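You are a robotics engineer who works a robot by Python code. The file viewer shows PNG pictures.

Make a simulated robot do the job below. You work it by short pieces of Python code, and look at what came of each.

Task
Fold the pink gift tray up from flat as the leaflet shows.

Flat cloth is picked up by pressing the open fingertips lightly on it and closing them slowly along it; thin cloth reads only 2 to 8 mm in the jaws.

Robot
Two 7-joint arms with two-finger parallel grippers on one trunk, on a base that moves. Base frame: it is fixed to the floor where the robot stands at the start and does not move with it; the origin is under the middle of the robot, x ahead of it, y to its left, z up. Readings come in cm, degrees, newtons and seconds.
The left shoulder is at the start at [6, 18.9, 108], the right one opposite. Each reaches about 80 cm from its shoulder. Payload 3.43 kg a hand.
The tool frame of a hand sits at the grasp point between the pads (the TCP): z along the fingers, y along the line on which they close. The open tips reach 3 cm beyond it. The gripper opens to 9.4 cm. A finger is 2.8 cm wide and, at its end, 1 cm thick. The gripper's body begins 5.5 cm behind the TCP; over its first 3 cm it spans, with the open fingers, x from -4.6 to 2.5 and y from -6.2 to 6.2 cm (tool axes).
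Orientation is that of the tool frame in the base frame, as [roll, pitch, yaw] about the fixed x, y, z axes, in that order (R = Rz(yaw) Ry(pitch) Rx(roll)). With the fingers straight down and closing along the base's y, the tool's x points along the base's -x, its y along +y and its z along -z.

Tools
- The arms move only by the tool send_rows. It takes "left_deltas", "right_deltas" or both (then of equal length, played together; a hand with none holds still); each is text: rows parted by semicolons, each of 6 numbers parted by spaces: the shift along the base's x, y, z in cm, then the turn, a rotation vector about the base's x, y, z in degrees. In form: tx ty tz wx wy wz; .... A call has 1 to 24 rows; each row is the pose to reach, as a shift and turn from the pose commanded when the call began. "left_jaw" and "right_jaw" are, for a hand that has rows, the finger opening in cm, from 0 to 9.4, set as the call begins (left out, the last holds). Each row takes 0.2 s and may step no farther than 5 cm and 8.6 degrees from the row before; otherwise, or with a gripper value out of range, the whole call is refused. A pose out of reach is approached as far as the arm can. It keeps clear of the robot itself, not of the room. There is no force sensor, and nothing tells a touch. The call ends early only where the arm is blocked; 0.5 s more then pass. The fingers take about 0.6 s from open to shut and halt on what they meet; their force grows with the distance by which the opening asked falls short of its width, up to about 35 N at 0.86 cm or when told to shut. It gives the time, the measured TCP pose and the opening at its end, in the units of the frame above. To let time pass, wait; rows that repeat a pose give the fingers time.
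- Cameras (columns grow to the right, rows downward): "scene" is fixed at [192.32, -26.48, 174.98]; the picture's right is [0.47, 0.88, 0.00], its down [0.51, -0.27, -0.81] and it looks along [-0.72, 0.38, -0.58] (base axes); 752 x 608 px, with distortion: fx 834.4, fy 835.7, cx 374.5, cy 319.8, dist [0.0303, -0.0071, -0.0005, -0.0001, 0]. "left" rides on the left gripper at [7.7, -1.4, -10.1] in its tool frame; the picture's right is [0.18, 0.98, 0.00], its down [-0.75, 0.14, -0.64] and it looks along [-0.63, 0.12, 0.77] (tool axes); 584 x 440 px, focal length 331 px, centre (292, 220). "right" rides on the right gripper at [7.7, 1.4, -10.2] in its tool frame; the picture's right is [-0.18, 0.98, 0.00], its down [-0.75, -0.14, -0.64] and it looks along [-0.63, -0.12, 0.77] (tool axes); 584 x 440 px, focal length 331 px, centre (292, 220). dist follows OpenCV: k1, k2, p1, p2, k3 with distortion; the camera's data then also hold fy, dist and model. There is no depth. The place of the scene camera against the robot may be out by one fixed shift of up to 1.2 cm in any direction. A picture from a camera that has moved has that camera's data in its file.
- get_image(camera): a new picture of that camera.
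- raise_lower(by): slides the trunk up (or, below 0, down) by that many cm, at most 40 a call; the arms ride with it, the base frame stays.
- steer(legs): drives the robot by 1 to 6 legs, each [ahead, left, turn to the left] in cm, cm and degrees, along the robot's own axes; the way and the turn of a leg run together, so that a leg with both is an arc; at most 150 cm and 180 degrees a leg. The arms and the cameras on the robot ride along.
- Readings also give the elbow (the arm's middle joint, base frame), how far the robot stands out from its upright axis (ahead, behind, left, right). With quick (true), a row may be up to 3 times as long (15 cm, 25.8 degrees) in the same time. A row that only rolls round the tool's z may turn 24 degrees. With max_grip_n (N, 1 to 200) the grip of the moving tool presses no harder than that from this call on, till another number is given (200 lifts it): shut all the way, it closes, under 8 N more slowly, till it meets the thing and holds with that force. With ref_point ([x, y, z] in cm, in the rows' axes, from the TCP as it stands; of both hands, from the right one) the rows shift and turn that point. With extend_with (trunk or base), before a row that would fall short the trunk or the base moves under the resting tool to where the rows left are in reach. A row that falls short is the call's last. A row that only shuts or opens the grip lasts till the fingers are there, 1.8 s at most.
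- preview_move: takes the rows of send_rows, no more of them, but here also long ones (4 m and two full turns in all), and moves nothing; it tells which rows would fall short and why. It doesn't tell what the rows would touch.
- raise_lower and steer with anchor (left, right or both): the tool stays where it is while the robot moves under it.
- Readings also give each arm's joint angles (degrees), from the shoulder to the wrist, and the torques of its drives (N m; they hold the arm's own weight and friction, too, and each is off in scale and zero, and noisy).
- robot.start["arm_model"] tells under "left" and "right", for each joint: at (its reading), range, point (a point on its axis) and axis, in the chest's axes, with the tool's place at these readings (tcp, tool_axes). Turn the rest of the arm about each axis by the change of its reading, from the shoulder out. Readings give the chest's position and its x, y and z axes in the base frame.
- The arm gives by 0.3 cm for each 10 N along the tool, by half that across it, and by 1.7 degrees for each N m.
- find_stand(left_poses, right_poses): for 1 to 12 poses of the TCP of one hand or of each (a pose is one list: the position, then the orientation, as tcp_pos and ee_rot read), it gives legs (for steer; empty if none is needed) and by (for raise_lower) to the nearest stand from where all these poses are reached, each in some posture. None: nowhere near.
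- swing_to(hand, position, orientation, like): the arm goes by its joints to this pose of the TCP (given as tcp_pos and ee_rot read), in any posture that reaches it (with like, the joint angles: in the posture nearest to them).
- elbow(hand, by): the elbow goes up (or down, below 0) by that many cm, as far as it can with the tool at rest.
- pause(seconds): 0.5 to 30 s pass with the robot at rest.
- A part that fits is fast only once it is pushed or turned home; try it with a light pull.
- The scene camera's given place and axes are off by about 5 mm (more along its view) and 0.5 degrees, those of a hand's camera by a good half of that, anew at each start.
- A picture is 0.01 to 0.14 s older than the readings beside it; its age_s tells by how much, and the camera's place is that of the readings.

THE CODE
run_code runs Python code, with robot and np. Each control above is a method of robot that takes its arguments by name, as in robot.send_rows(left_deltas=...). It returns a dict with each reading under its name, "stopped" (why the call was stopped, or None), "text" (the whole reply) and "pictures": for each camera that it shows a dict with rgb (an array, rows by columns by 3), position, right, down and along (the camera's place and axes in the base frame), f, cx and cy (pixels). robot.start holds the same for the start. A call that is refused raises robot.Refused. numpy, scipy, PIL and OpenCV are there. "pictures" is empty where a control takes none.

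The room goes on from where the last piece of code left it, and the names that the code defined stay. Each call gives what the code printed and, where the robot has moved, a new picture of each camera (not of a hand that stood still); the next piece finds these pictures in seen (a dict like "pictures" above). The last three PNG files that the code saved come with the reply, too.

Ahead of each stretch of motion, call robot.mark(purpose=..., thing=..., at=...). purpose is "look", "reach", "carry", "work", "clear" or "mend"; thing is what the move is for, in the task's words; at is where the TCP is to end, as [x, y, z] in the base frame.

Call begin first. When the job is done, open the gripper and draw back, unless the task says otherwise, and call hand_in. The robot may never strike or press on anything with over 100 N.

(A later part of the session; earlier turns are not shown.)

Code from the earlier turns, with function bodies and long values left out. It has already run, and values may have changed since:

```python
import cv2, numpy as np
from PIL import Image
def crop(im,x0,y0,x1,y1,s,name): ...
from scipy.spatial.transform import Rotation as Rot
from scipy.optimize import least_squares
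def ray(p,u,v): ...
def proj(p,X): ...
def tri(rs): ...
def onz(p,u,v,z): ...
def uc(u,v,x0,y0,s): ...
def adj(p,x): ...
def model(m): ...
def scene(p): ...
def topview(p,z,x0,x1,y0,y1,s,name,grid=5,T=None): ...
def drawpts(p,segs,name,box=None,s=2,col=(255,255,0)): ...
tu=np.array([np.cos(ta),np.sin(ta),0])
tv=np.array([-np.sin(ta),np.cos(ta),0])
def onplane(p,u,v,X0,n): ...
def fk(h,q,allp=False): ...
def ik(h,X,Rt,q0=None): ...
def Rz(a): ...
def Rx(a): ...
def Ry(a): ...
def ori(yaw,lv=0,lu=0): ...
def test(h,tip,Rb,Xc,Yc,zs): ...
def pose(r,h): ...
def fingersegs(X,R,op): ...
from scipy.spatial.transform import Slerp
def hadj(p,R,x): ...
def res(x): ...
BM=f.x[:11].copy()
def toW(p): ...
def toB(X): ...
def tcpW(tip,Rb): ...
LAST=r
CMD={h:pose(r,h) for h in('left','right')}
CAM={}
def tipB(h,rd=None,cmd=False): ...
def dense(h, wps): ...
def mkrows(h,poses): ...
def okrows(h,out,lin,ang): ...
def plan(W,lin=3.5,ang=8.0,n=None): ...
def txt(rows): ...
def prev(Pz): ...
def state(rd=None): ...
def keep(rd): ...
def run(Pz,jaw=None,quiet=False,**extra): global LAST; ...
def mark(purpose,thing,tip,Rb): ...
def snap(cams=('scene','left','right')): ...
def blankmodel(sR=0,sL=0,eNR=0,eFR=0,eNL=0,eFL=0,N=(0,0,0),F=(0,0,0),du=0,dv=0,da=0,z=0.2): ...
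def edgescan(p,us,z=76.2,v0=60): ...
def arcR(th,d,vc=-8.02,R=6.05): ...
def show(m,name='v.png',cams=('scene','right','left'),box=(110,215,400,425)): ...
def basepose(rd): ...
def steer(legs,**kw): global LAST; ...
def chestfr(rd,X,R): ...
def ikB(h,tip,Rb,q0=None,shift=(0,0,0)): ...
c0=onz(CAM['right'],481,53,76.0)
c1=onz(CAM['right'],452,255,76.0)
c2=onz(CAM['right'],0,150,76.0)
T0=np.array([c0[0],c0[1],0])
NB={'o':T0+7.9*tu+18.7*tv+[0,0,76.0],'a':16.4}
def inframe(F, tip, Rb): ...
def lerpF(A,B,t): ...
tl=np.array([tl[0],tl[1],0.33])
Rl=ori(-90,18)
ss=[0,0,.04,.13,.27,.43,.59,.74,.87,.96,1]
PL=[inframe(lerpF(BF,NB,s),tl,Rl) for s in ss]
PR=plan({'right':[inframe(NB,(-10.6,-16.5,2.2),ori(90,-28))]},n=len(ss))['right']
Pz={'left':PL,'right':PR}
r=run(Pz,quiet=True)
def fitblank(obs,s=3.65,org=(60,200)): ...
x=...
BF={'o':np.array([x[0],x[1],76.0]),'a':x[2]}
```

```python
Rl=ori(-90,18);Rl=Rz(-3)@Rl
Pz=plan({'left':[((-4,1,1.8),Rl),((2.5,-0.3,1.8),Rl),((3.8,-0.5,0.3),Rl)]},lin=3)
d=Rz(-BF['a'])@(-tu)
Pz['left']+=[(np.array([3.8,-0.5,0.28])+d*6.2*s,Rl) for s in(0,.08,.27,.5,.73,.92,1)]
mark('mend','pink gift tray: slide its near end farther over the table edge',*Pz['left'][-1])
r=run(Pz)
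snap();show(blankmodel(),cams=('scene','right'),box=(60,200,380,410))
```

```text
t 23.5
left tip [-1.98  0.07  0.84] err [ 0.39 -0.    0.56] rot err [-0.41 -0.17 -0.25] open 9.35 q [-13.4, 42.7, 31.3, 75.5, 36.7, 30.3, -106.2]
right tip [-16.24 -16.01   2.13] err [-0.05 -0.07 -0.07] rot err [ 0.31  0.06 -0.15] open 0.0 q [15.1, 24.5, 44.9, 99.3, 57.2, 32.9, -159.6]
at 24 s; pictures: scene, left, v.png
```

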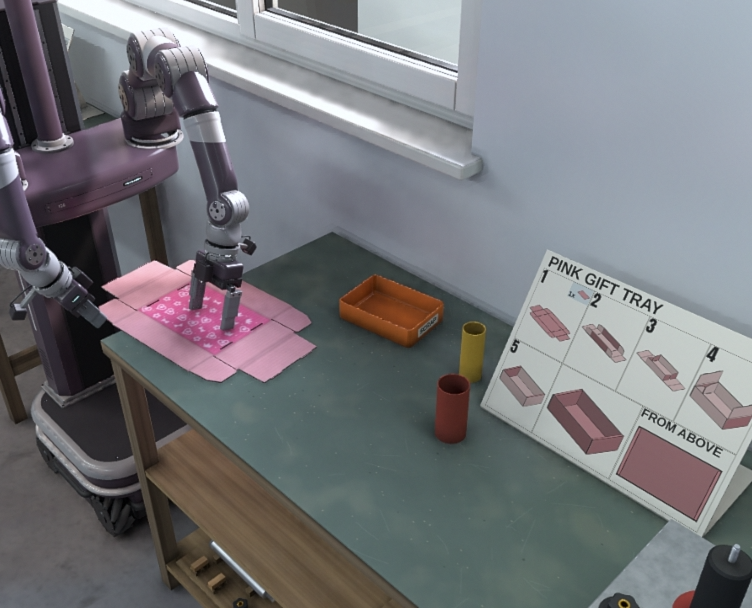

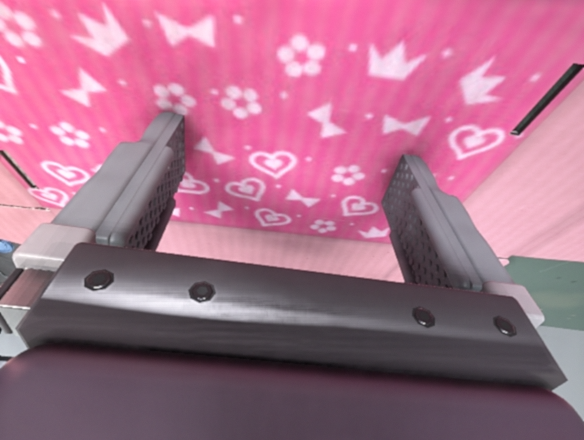

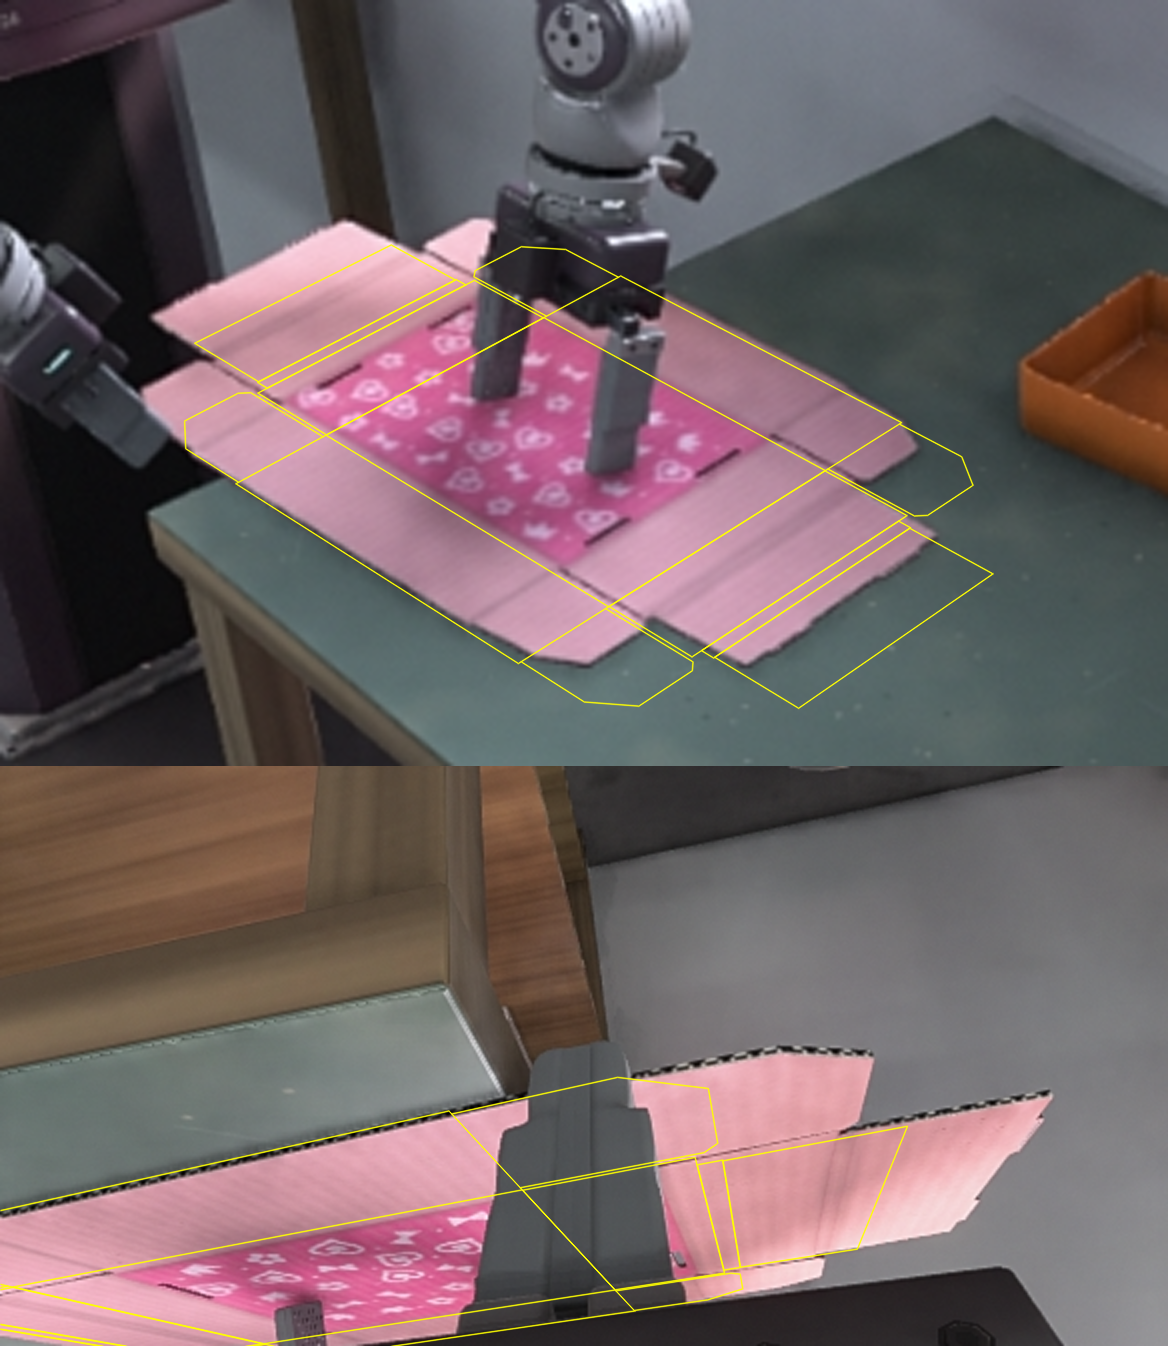

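```python
x=fitblank({'K':(749,664),'M':(937,535),'A':(151,317),'B':(345,220),'earR2':(589,664),'earL2':(917,449),'I':(560,568),'G':(770,436),'C':(281,405),'J':(470,622)})
BF={'o':np.array([x[0],x[1],76.0]),'a':x[2]}
print('table u,v',(BF['o']-T0)@tu,(BF['o']-T0)@tv)
print('table edge in blank frame',toB(T0+[0,0,76]),toB(T0+35*tv+[0,0,76]))
p=CAM['right']
print(toB(onz(p,223,109.5,76)),toB(onz(p,251,166,76)),toB(onz(p,390,142.5,76.2)),toB(onz(p,436.5,146,76.2)))
edgescan(p,(20,100,200,230,340,370))
state();show(blankmodel(),box=(60,200,380,410),cams=('scene','right'))
```

```text
[51.48  7.08 22.54] [-0.7   0.22  0.25 -0.36 -0.34 -0.28 -0.21 -0.2  -0.04  0.11  0.53 -0.21 -0.16  0.13  0.87 -0.21 -0.27 -0.21  0.1   0.53]
table u,v 7.4375945974808015 19.484805648466697
table edge in blank frame [ -9.46 -18.59   0.  ] [-5.75 16.22  0.  ]
[ -9.64 -18.52   0.  ] [ -9.02 -13.82   0.  ] [-16.62 -13.35   0.2 ] [-19.1  -11.98   0.2 ]
20 60 [ -4.66 -23.29   0.2 ]
100 60 [ -7.02 -22.43   0.2 ]
200 181 [ -5.84 -13.84   0.2 ]
230 174 [ -7.75 -13.85   0.2 ]
340 153 [-14.   -13.47   0.2 ]
370 147 [-15.59 -13.4    0.2 ]
left tip [ 2.48 -0.27  0.84] err [ 0.39 -0.01  0.56] rot err [-0.41 -0.16 -0.25] open 9.35 q [-13.4, 42.7, 31.3, 75.5, 36.7, 30.3, -106.2]
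right tip [-11.98 -16.17   2.13] err [-0.05 -0.07 -0.07] rot err [ 0.31  0.06 -0.15] open 0.0 q [15.1, 24.5, 44.9, 99.3, 57.2, 32.9, -159.6]
at 24 s; pictures: v.png
```

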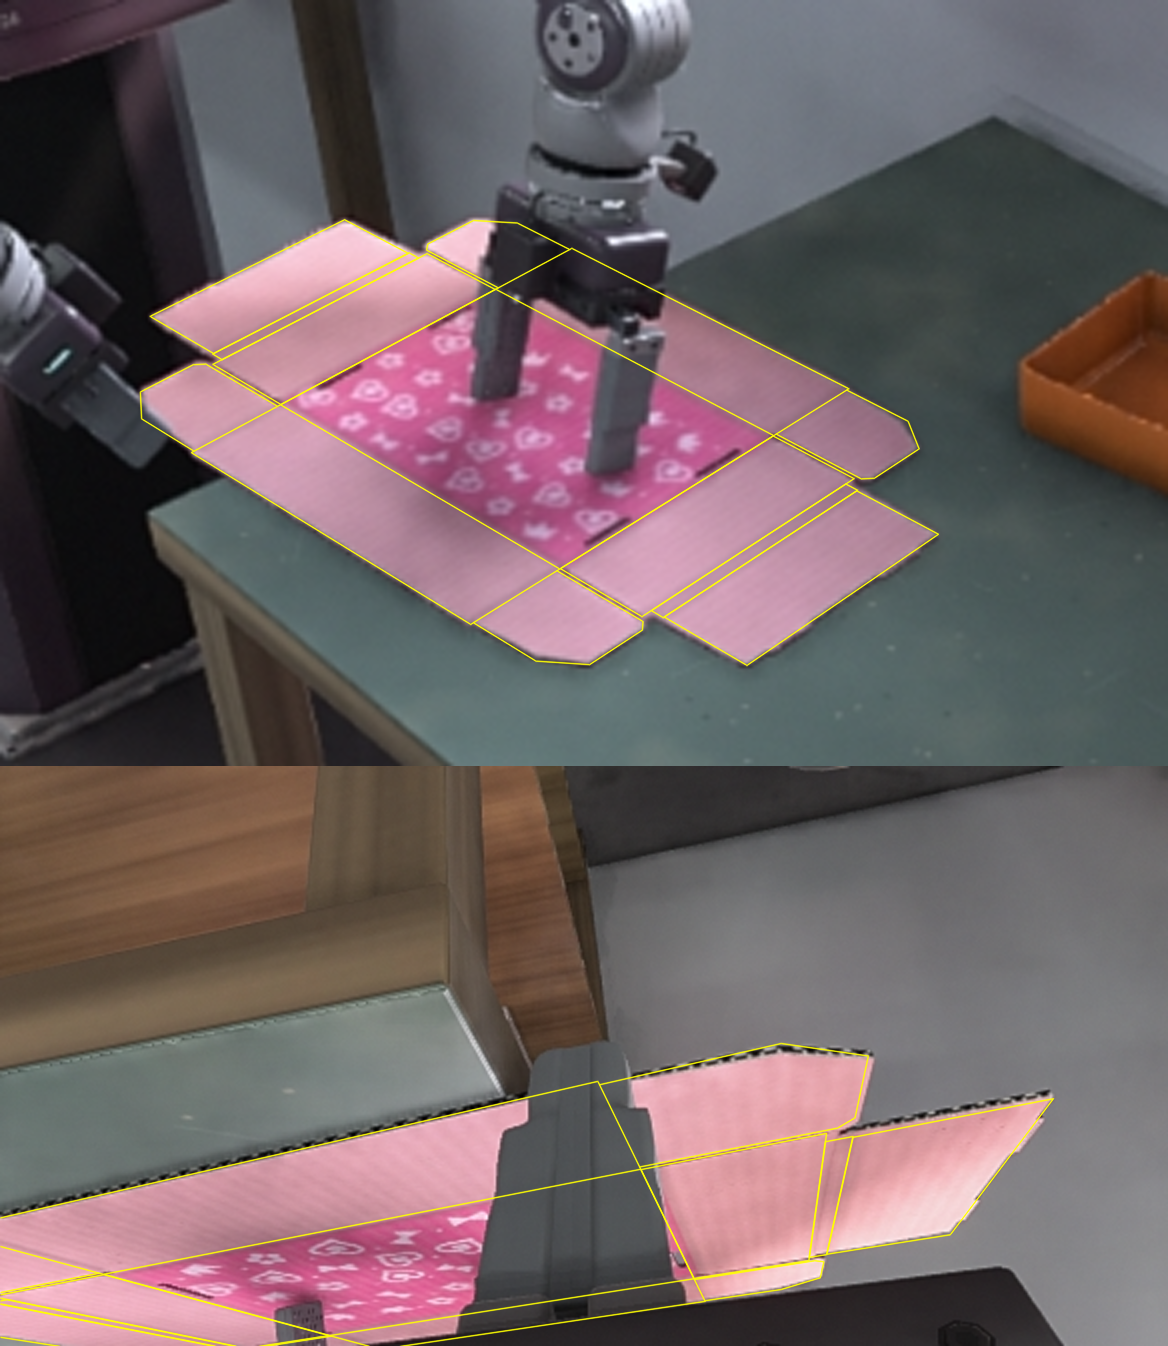

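```python
def wallpush(side,u,th,lam,s=1.8):
    # tip centre for the slanted fingers carrying a long wall at angle th; side -1 right, +1 left
    t,l=np.radians(th),np.radians(lam)
    if th<=90-lam:
        e=np.array([6.03*np.cos(t)+.1*np.sin(t),.1+6.03*np.sin(t)-.1*np.cos(t)]);le=e-s*np.array([np.sin(l),np.cos(l)])
    else:
        rr=6.03-s;le=np.array([rr*np.cos(t)+.1*np.sin(t),.1+rr*np.sin(t)-.1*np.cos(t)])
    c=le+1.4*np.array([np.cos(l),-np.sin(l)])
    return np.array([u,side*(7.89+c[0]),c[1]])
_,Rr=tipB('right',cmd=True)
tl,Rl=tipB('left',cmd=True)
W=[((-11.7,-15.9,-0.3),Rr),((-11.5,-15.1,-2.1),Rr),(wallpush(-1,-11.5,-2,28)+[0,-.15,0],Rr)]
PR=plan({'right':W},lin=2.2)['right']+[(wallpush(-1,-11.5,t,28),Rr) for t in(3,11,20,29,36,40)]
PL=[(tl+[0.3,0,-0.15],Rl)]*len(PR)
Pz={'left':PL,'right':PR};prev(Pz)
mark('work','pink gift tray: fold the right long wall up',*PR[-1])
r=run(Pz)
print(r['left_joint torques'],r['right_joint torques'],r['chest position'])
snap();show(blankmodel(sR=40),cams=('scene','right'),box=(60,200,380,410))
```

```text
9 rows; every row is in reach
t 25.6
left tip [ 2.53 -0.2   0.7 ] err [0.14 0.06 0.57] rot err [ 0.   -0.   -0.61] open 9.35 q [-13.3, 43.3, 30.8, 75.1, 35.6, 30.8, -105.5]
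right tip [-11.58 -13.09   1.56] err [-0.08 -0.13 -0.09] rot err [-0.1   0.01 -0.1 ] open 0.0 q [9.4, 23.3, 48.3, 97.9, 63.0, 31.3, -159.8]
[-0.64, -9.68, -5.26, -1.73, 0.32, -0.76, 0.29] [-1.7, -10.67, -7.81, -1.72, 0.4, 1.78, 0.02] [7.27, -7.2, 107.99]
at 26 s; pictures: scene, right, v.png
```

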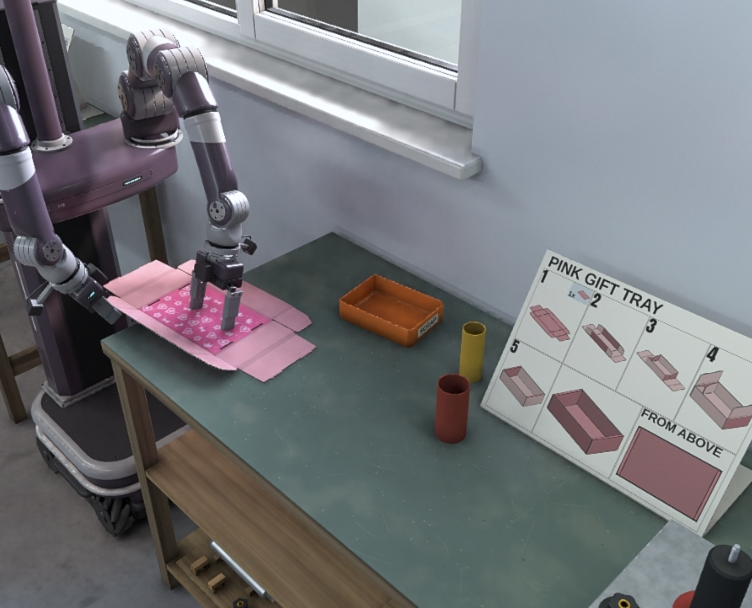

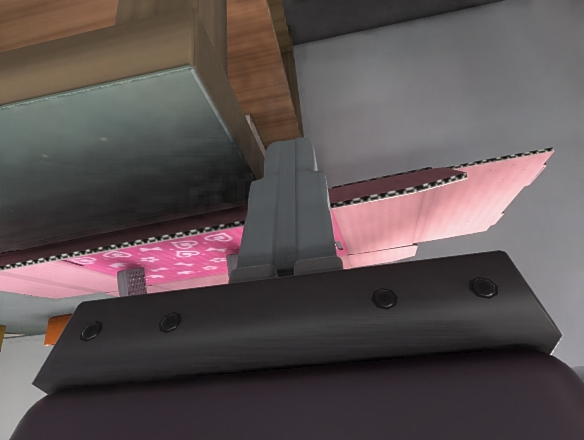

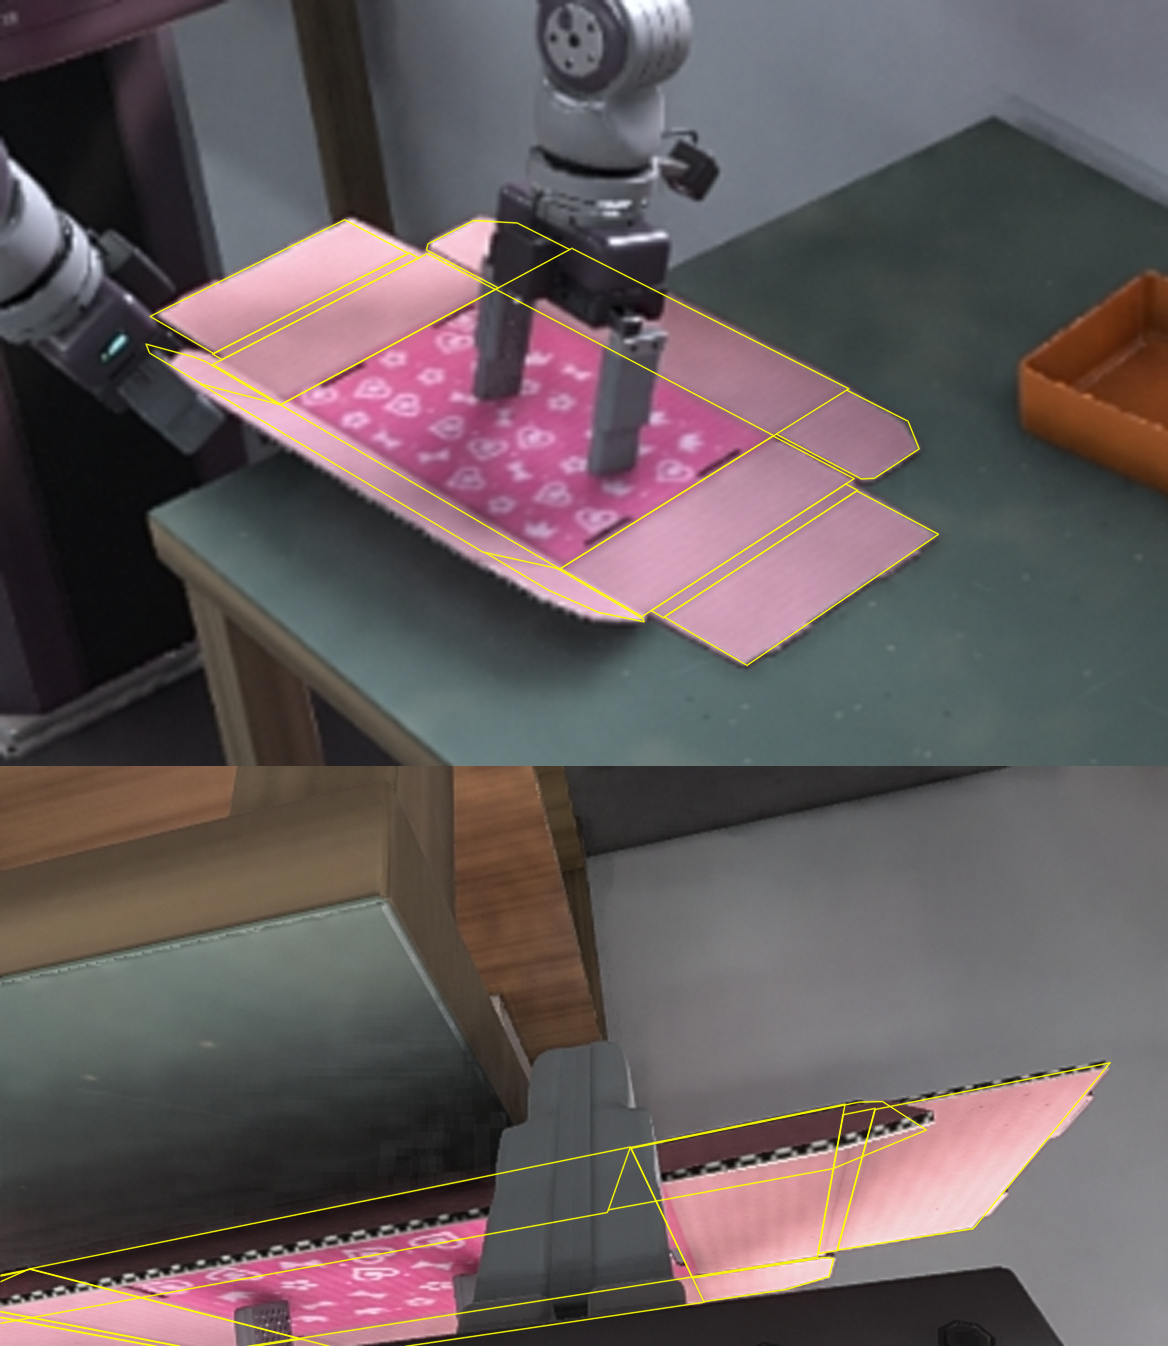

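```python
tl,Rl=tipB('left',cmd=True)
ths=[46,55,64,74,85,96,107,117,123,125,120,105,85,70]
us=[-11.2,-10.3,-9,-7.5,-6.2,-5.3,-5,-5,-5,-5,-5,-5,-5.2,-5.5]
sl=Slerp([40,90],Rot.from_matrix([Rr,ori(90,-25)]))
PR=[]
for i,(t,u) in enumerate(zip(ths,us)):
    k=min(t,90) if i<10 else 90
    PR.append((wallpush(-1,u,t,28-3*(k-40)/50),sl(k).as_matrix()))
PL=[(tl+[0,0,-0.25],Rl)]*len(PR)
Pz={'left':PL,'right':PR};prev(Pz)
mark('work','pink gift tray: fold the right long wall up',*PR[-1])
r=run(Pz)
print(r['left_joint torques'],r['right_joint torques'],r['chest position'])
snap();show(blankmodel(sR=90),box=(60,200,380,410))
```

```text
14 rows; every row is in reach
t 28.8
left tip [ 2.53 -0.21  0.67] err [0.15 0.05 0.79] rot err [ 0.09 -0.1  -0.38] open 9.35 q [-13.4, 43.4, 30.7, 75.0, 35.5, 30.7, -105.2]
right tip [ -5.49 -10.53   3.47] err [0.01 0.17 0.02] rot err [ 0.3  -0.18 -0.02] open 0.0 q [1.4, 30.6, 36.3, 91.7, 48.2, 34.6, -141.1]
[-1.36, -5.68, -2.53, -0.44, 0.17, -0.41, 0.08] [-0.69, -12.44, -8.16, -2.35, 0.12, 0.47, 0.02] [7.09, -7.27, 107.98]
at 29 s; pictures: scene, right, v.png
```

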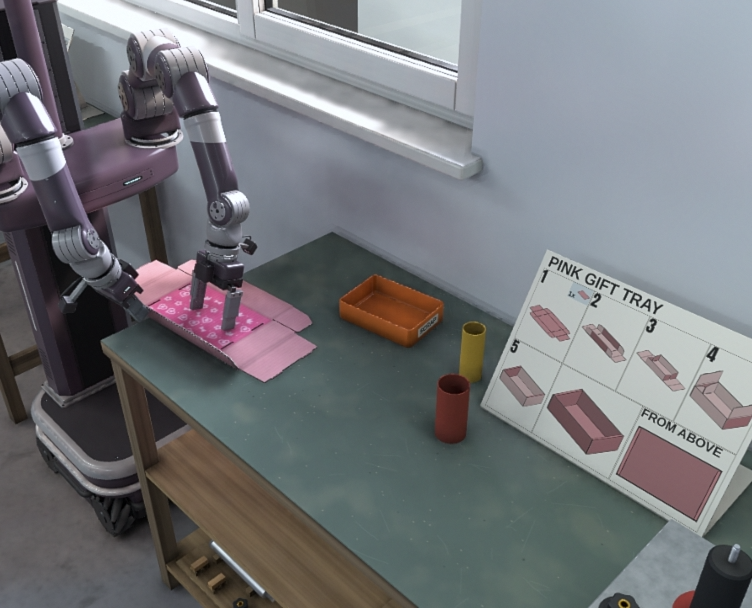

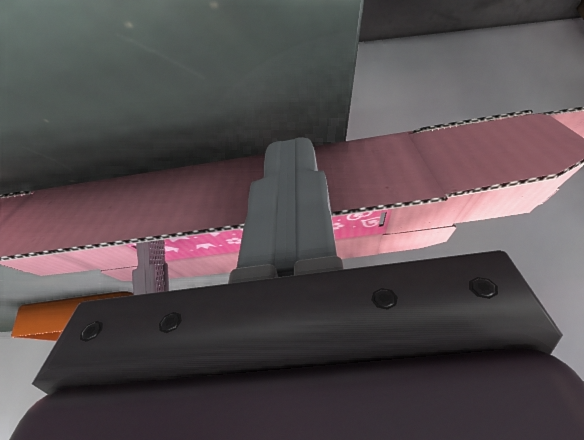

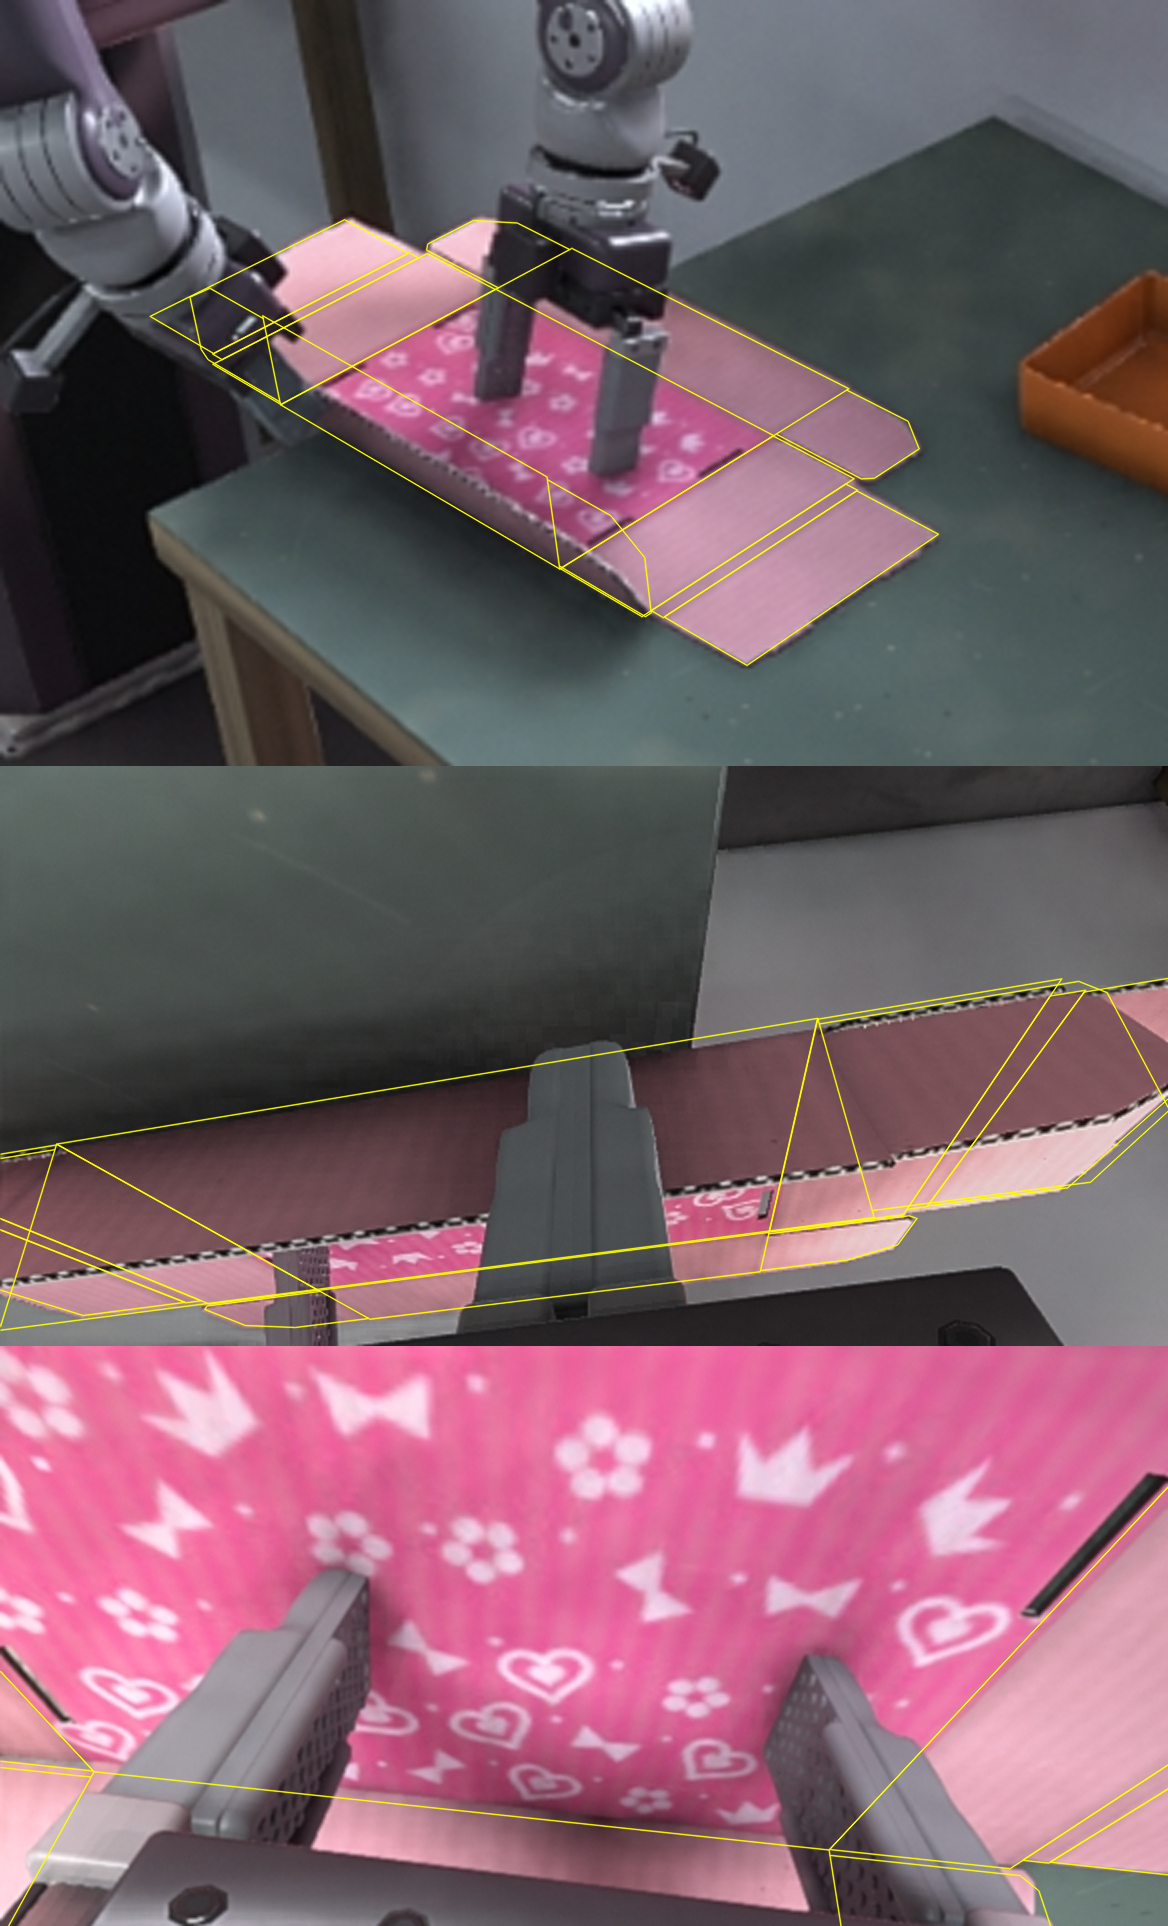

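```python
def onBplane(p,uv,axis,val):
    n=Rz(BF['a'])[:,axis];e=np.zeros(3);e[axis]=val
    return toB(onplane(p,*uv,toW(e),n))
def wallangle(p,uv,side,R=6.03):
    o,d=ray(p,*uv);o=toB(o);d=d@Rz(BF['a'])
    a=np.array([side*o[1]-7.89,o[2]-.1]);b=np.array([side*d[1],d[2]])
    rt=np.roots([b@b,2*a@b,a@a-R*R]).real
    return [(round(float(np.degrees(np.arctan2(*(a+t*b)[::-1]))),1),round(float(o[0]+t*d[0]),1)) for t in sorted(rt)]
for uv in((446,198),(400,205),(200,230),(50,250)): print(wallangle(CAM['right'],uv,-1))
print(wallangle(CAM['scene'],uc(450,466,60,200,3.65),-1),wallangle(CAM['scene'],uc(535,522,60,200,3.65),-1))
t,R=tipB('right');le=t-1.4*R[:,0];print(le,np.degrees(np.arctan2(le[2]-.1,-le[1]-7.89)))
show(blankmodel(sR=66),box=(60,200,380,410),cams=('scene','right'))
```

```text
[(71.2, -11.9), (159.6, -14.7)]
[(71.5, -10.0), (159.0, -11.6)]
[(70.0, -0.9), (161.5, 2.7)]
[(69.4, 6.8), (162.3, 15.0)]
[(68.7, 6.7), (-146.7, -3.8)] [(65.8, 13.6), (-143.5, 3.7)]
[-5.49 -9.27  4.07] 70.87587148002424
at 29 s; pictures: v.png
```

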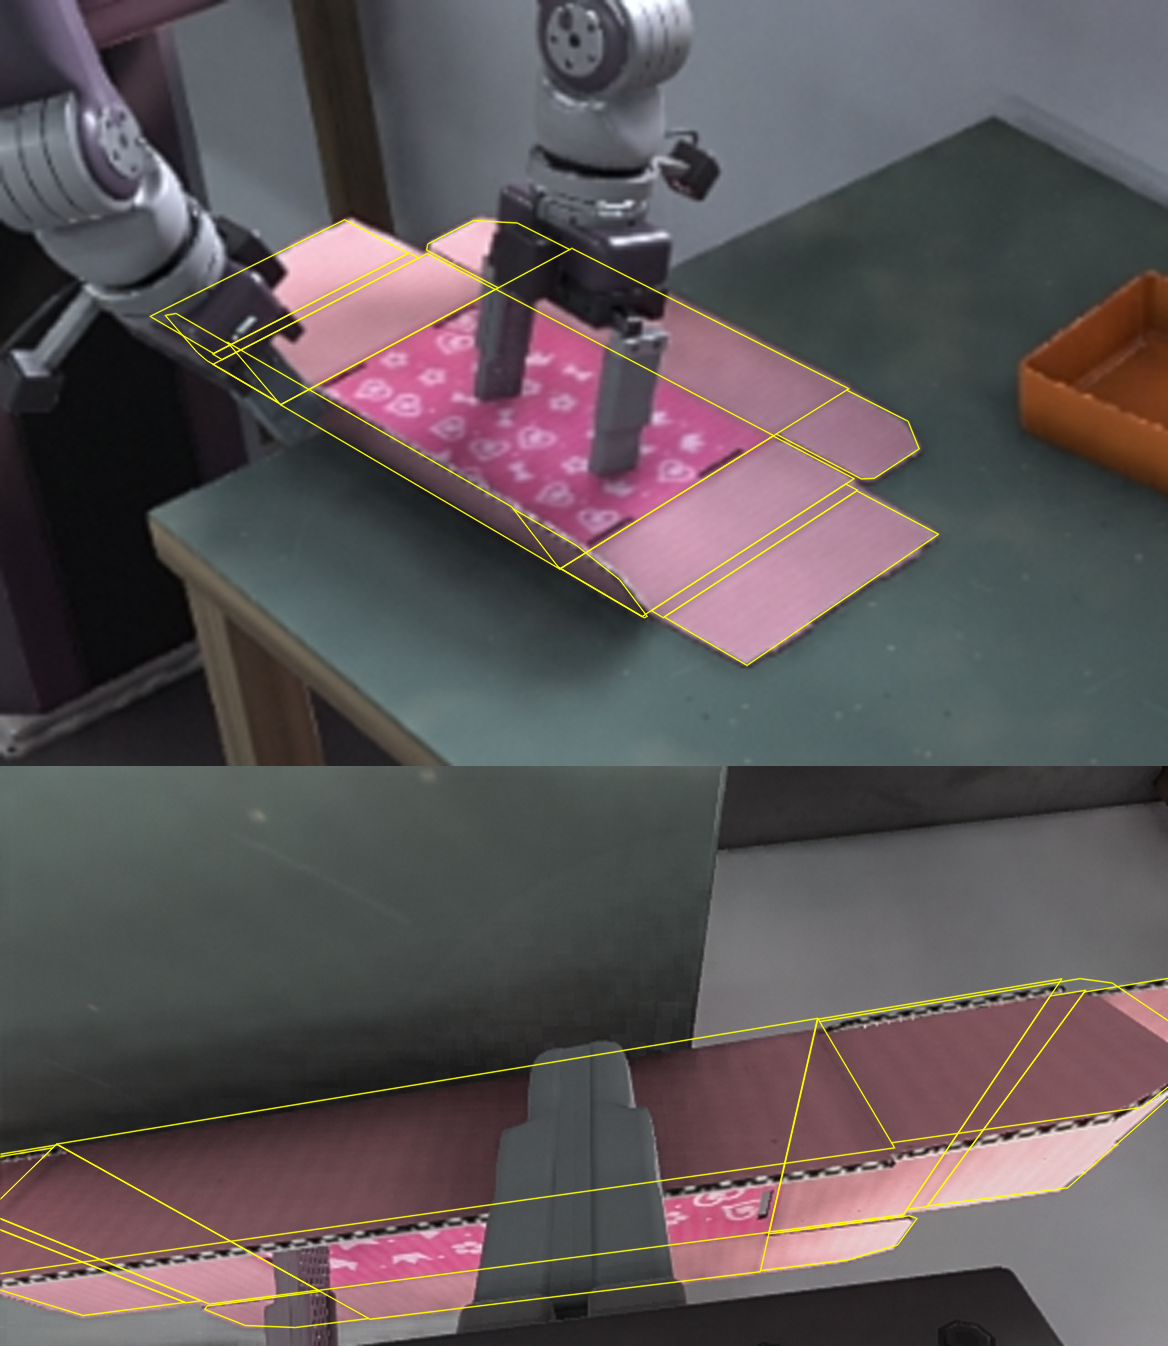

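```python
Rr=ori(90,-25)
PR=[(wallpush(-1,-4.5,t,25,1.6),Rr) for t in(78,94,112,127,138,145)]
mark('work','pink gift tray: set the crease of the right long wall',*PR[-1])
r=run({'right':PR})
print(r['left_joint torques'],r['right_joint torques'],r['chest position'])
snap();show(blankmodel(sR=143),box=(60,200,380,410))
```

```text
t 30.3
left tip [ 2.53 -0.21  0.67] err [0.15 0.05 0.79] rot err [ 0.09 -0.1  -0.38] open 9.35 q [-13.3, 43.5, 30.7, 74.9, 35.4, 30.7, -105.1]
right tip [-4.6  -5.74  2.47] err [-0.1  -0.15  0.33] rot err [ 0.2  -0.36 -0.11] open 0.0 q [-6.2, 32.8, 36.9, 88.9, 52.5, 32.4, -137.8]
[-1.93, -5.7, -2.91, -0.51, 0.2, 0.02, 0.13] [-2.78, -9.55, -6.38, -2.09, 0.37, 0.82, 0.0] [7.07, -7.31, 107.99]
at 31 s; pictures: scene, right, v.png
```

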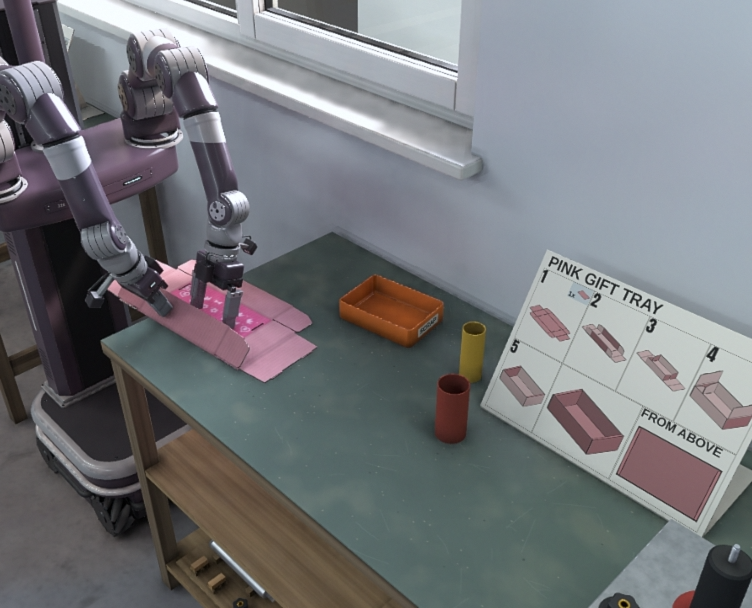

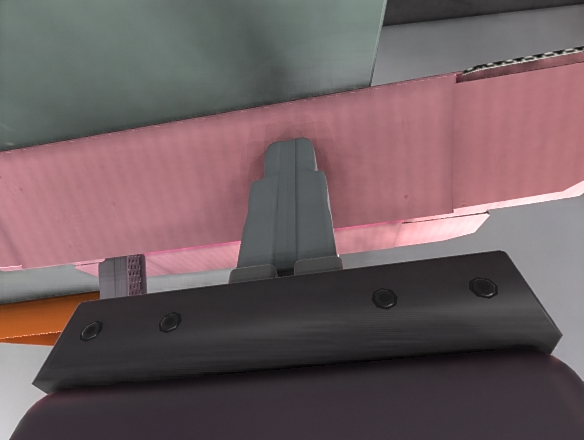

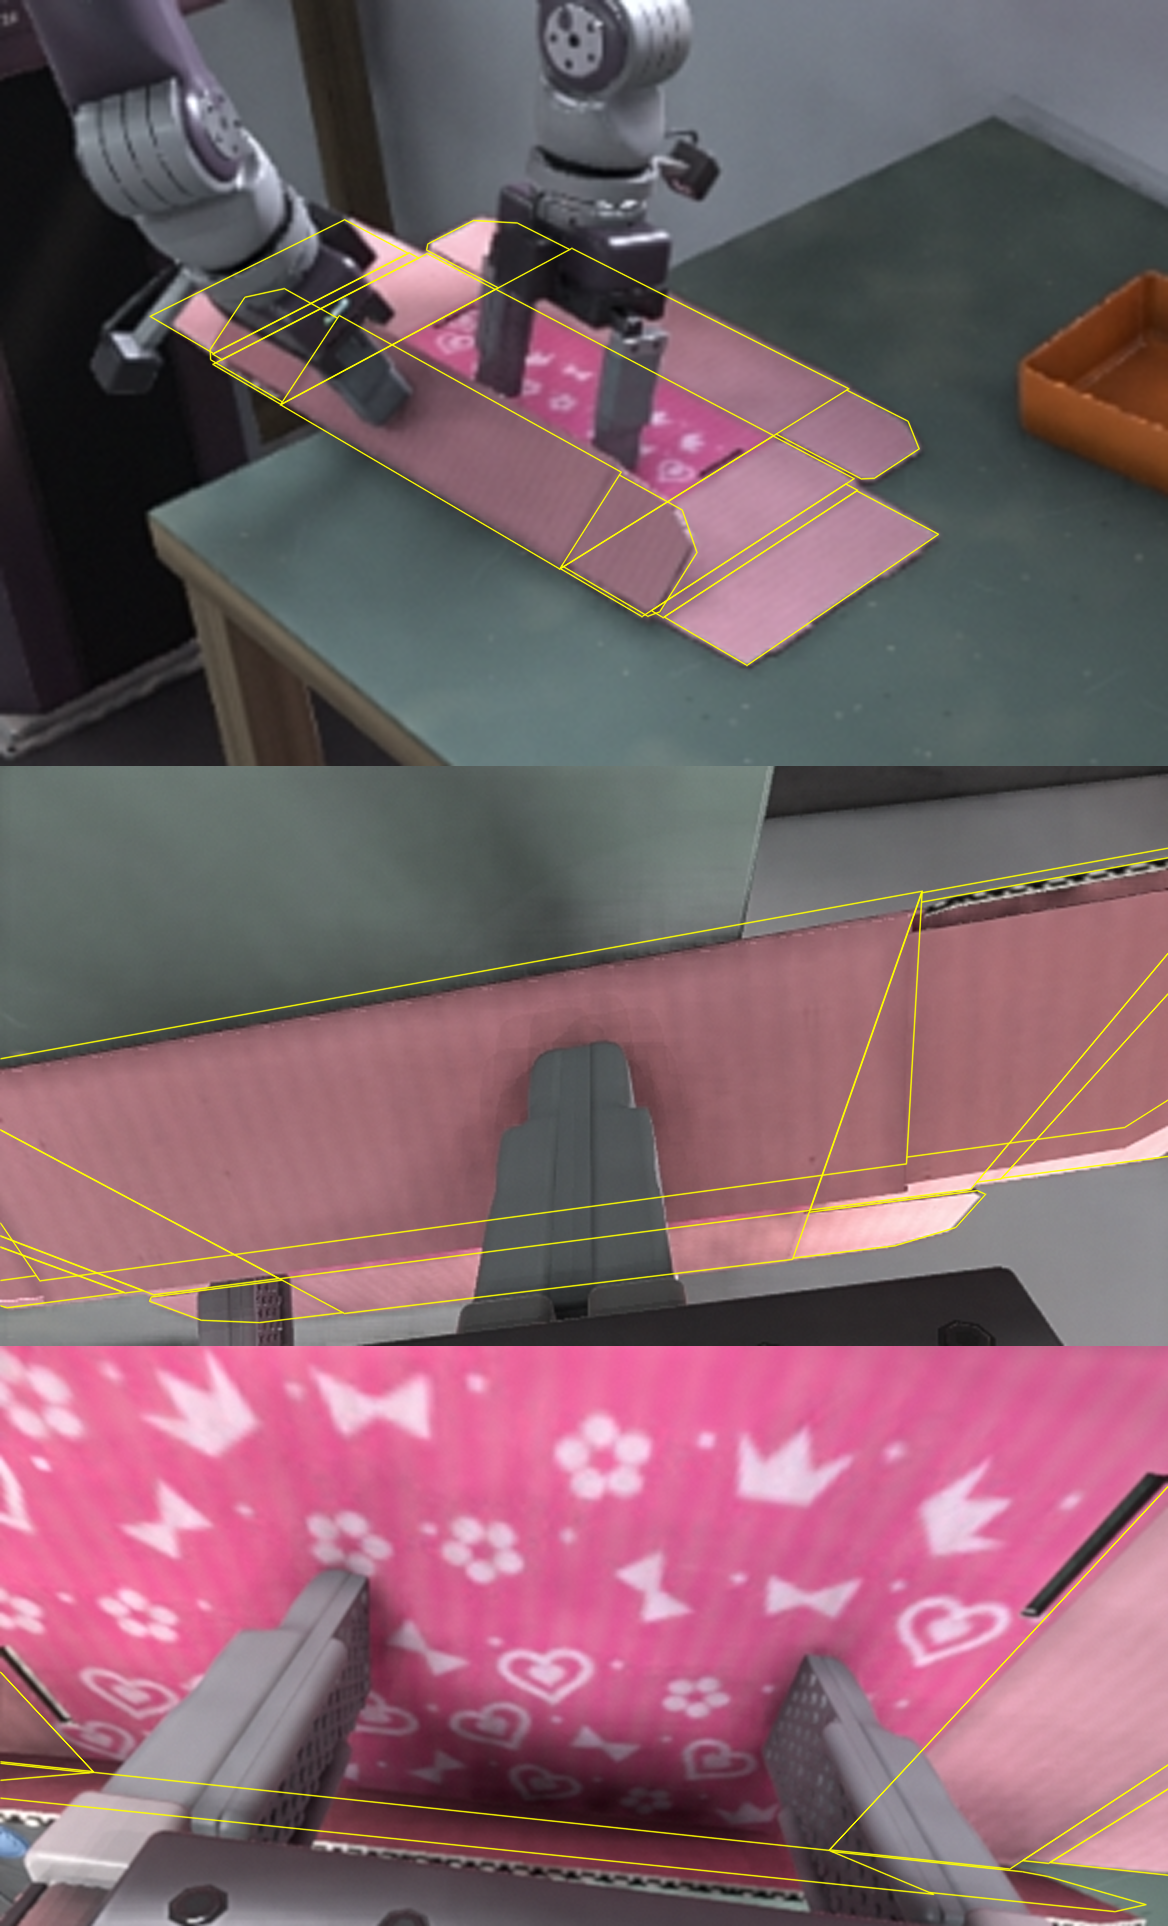

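```python
PR=[(wallpush(-1,-4.5,t,25,1.6),Rr) for t in(136,118,97,78,68)]
mark('clear','pink gift tray: let the right long wall spring back',*PR[-1])
r=run({'right':PR})
print(r['left_joint torques'],r['right_joint torques'],r['chest position'])
snap();show(blankmodel(sR=85),box=(60,200,380,410),cams=('scene','right'))
```

```text
t 32.1
left tip [ 2.53 -0.21  0.67] err [0.15 0.05 0.79] rot err [ 0.09 -0.1  -0.38] open 9.35 q [-13.4, 43.4, 30.7, 75.0, 35.5, 30.7, -105.2]
right tip [ -4.58 -10.98   3.54] err [-0.08 -0.07 -0.04] rot err [ 0.3  -0.09  0.02] open 0.0 q [1.7, 32.0, 35.7, 89.3, 46.1, 36.0, -138.9]
[-1.23, -5.37, -2.44, -0.52, 0.1, -0.4, 0.11] [-0.42, -12.62, -8.41, -2.79, 0.14, 0.3, 0.02] [7.09, -7.26, 107.98]
at 32 s; pictures: scene, right, v.png
```

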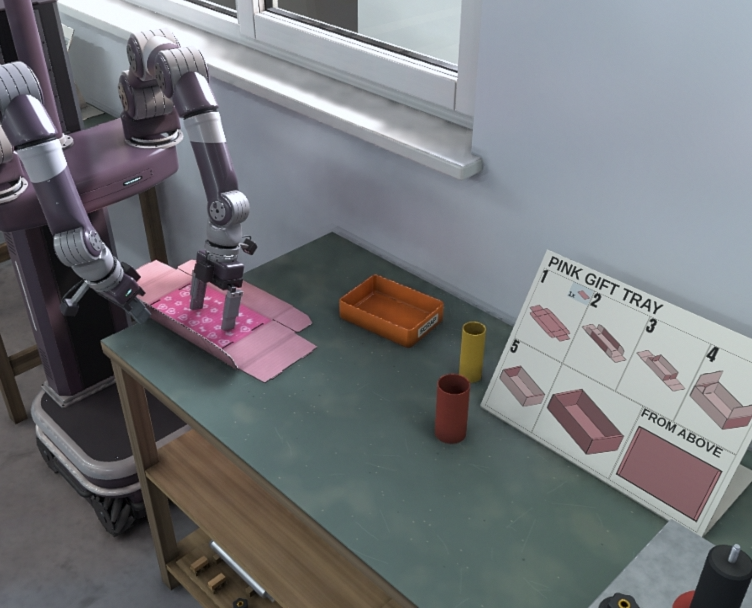

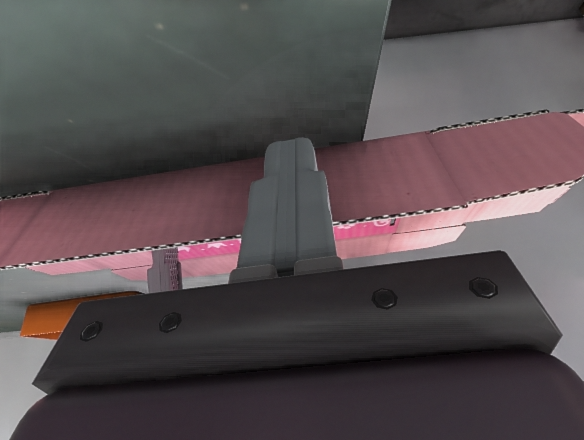

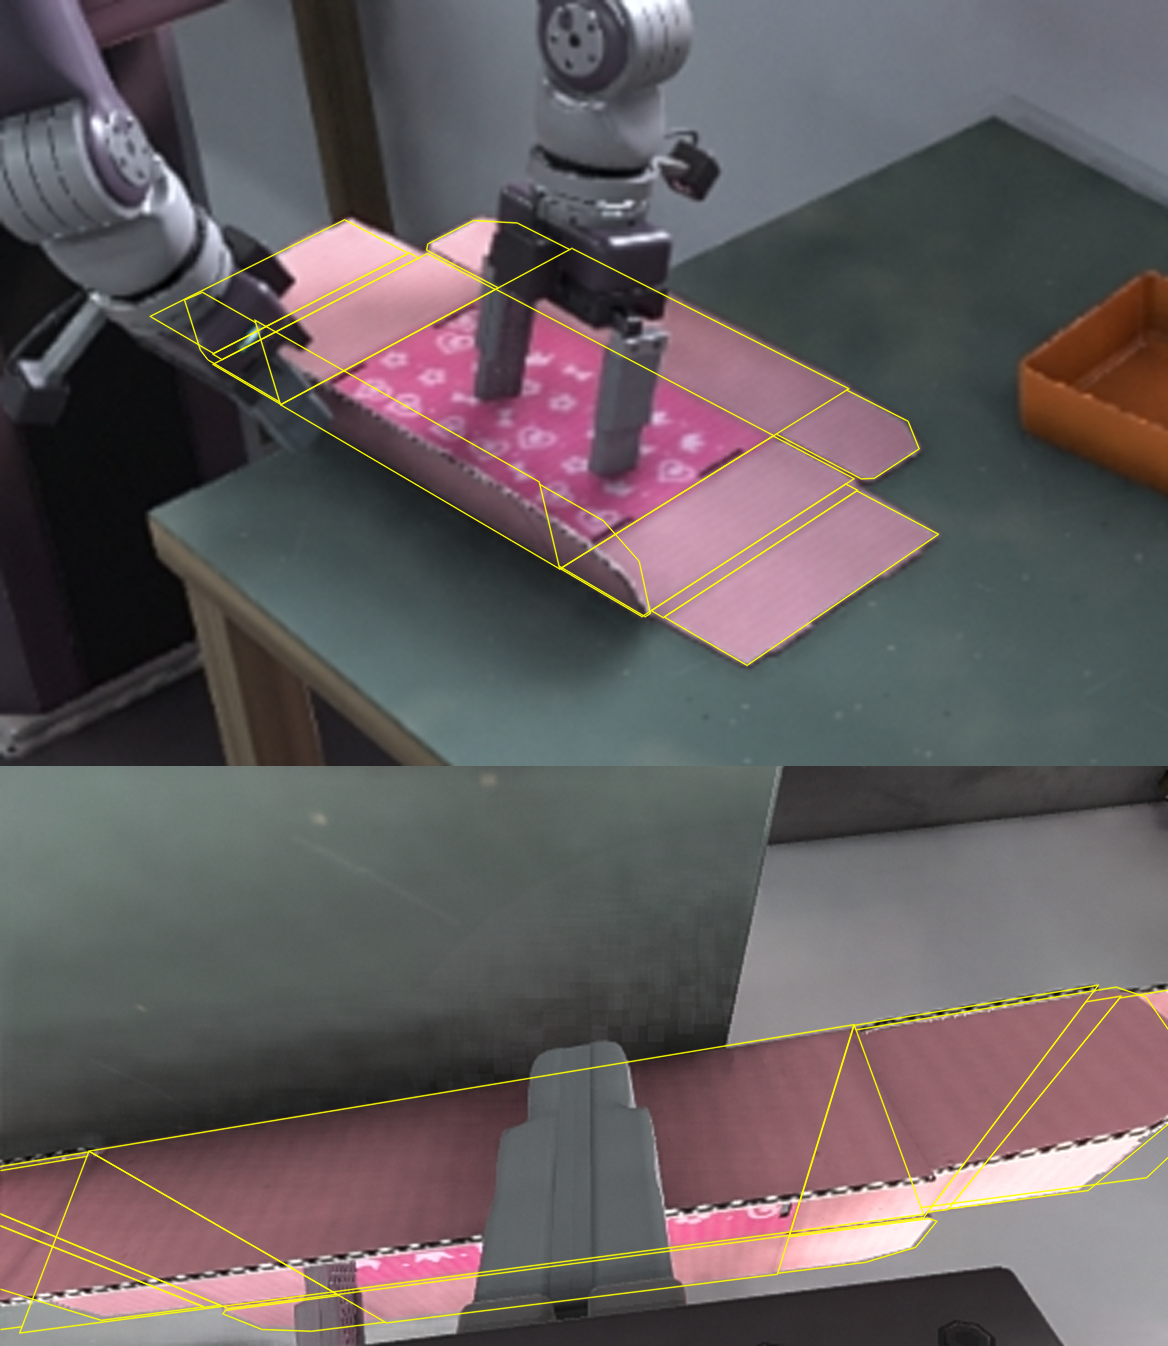

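```python
for uv in((466,206),(400,215),(200,243),(50,263)): print(wallangle(CAM['right'],uv,-1))
p=CAM['scene']
Image.fromarray(cv2.resize(p['rgb'][280:390,130:290],None,fx=8,fy=8,interpolation=cv2.INTER_CUBIC)).save('f2.png')
```

```text
[(73.4, -11.7), (153.7, -14.7)]
[(73.4, -8.9), (153.7, -10.5)]
[(73.8, 0.4), (153.1, 3.6)]
[(73.4, 8.3), (153.7, 15.6)]
at 32 s; pictures: f2.png
```

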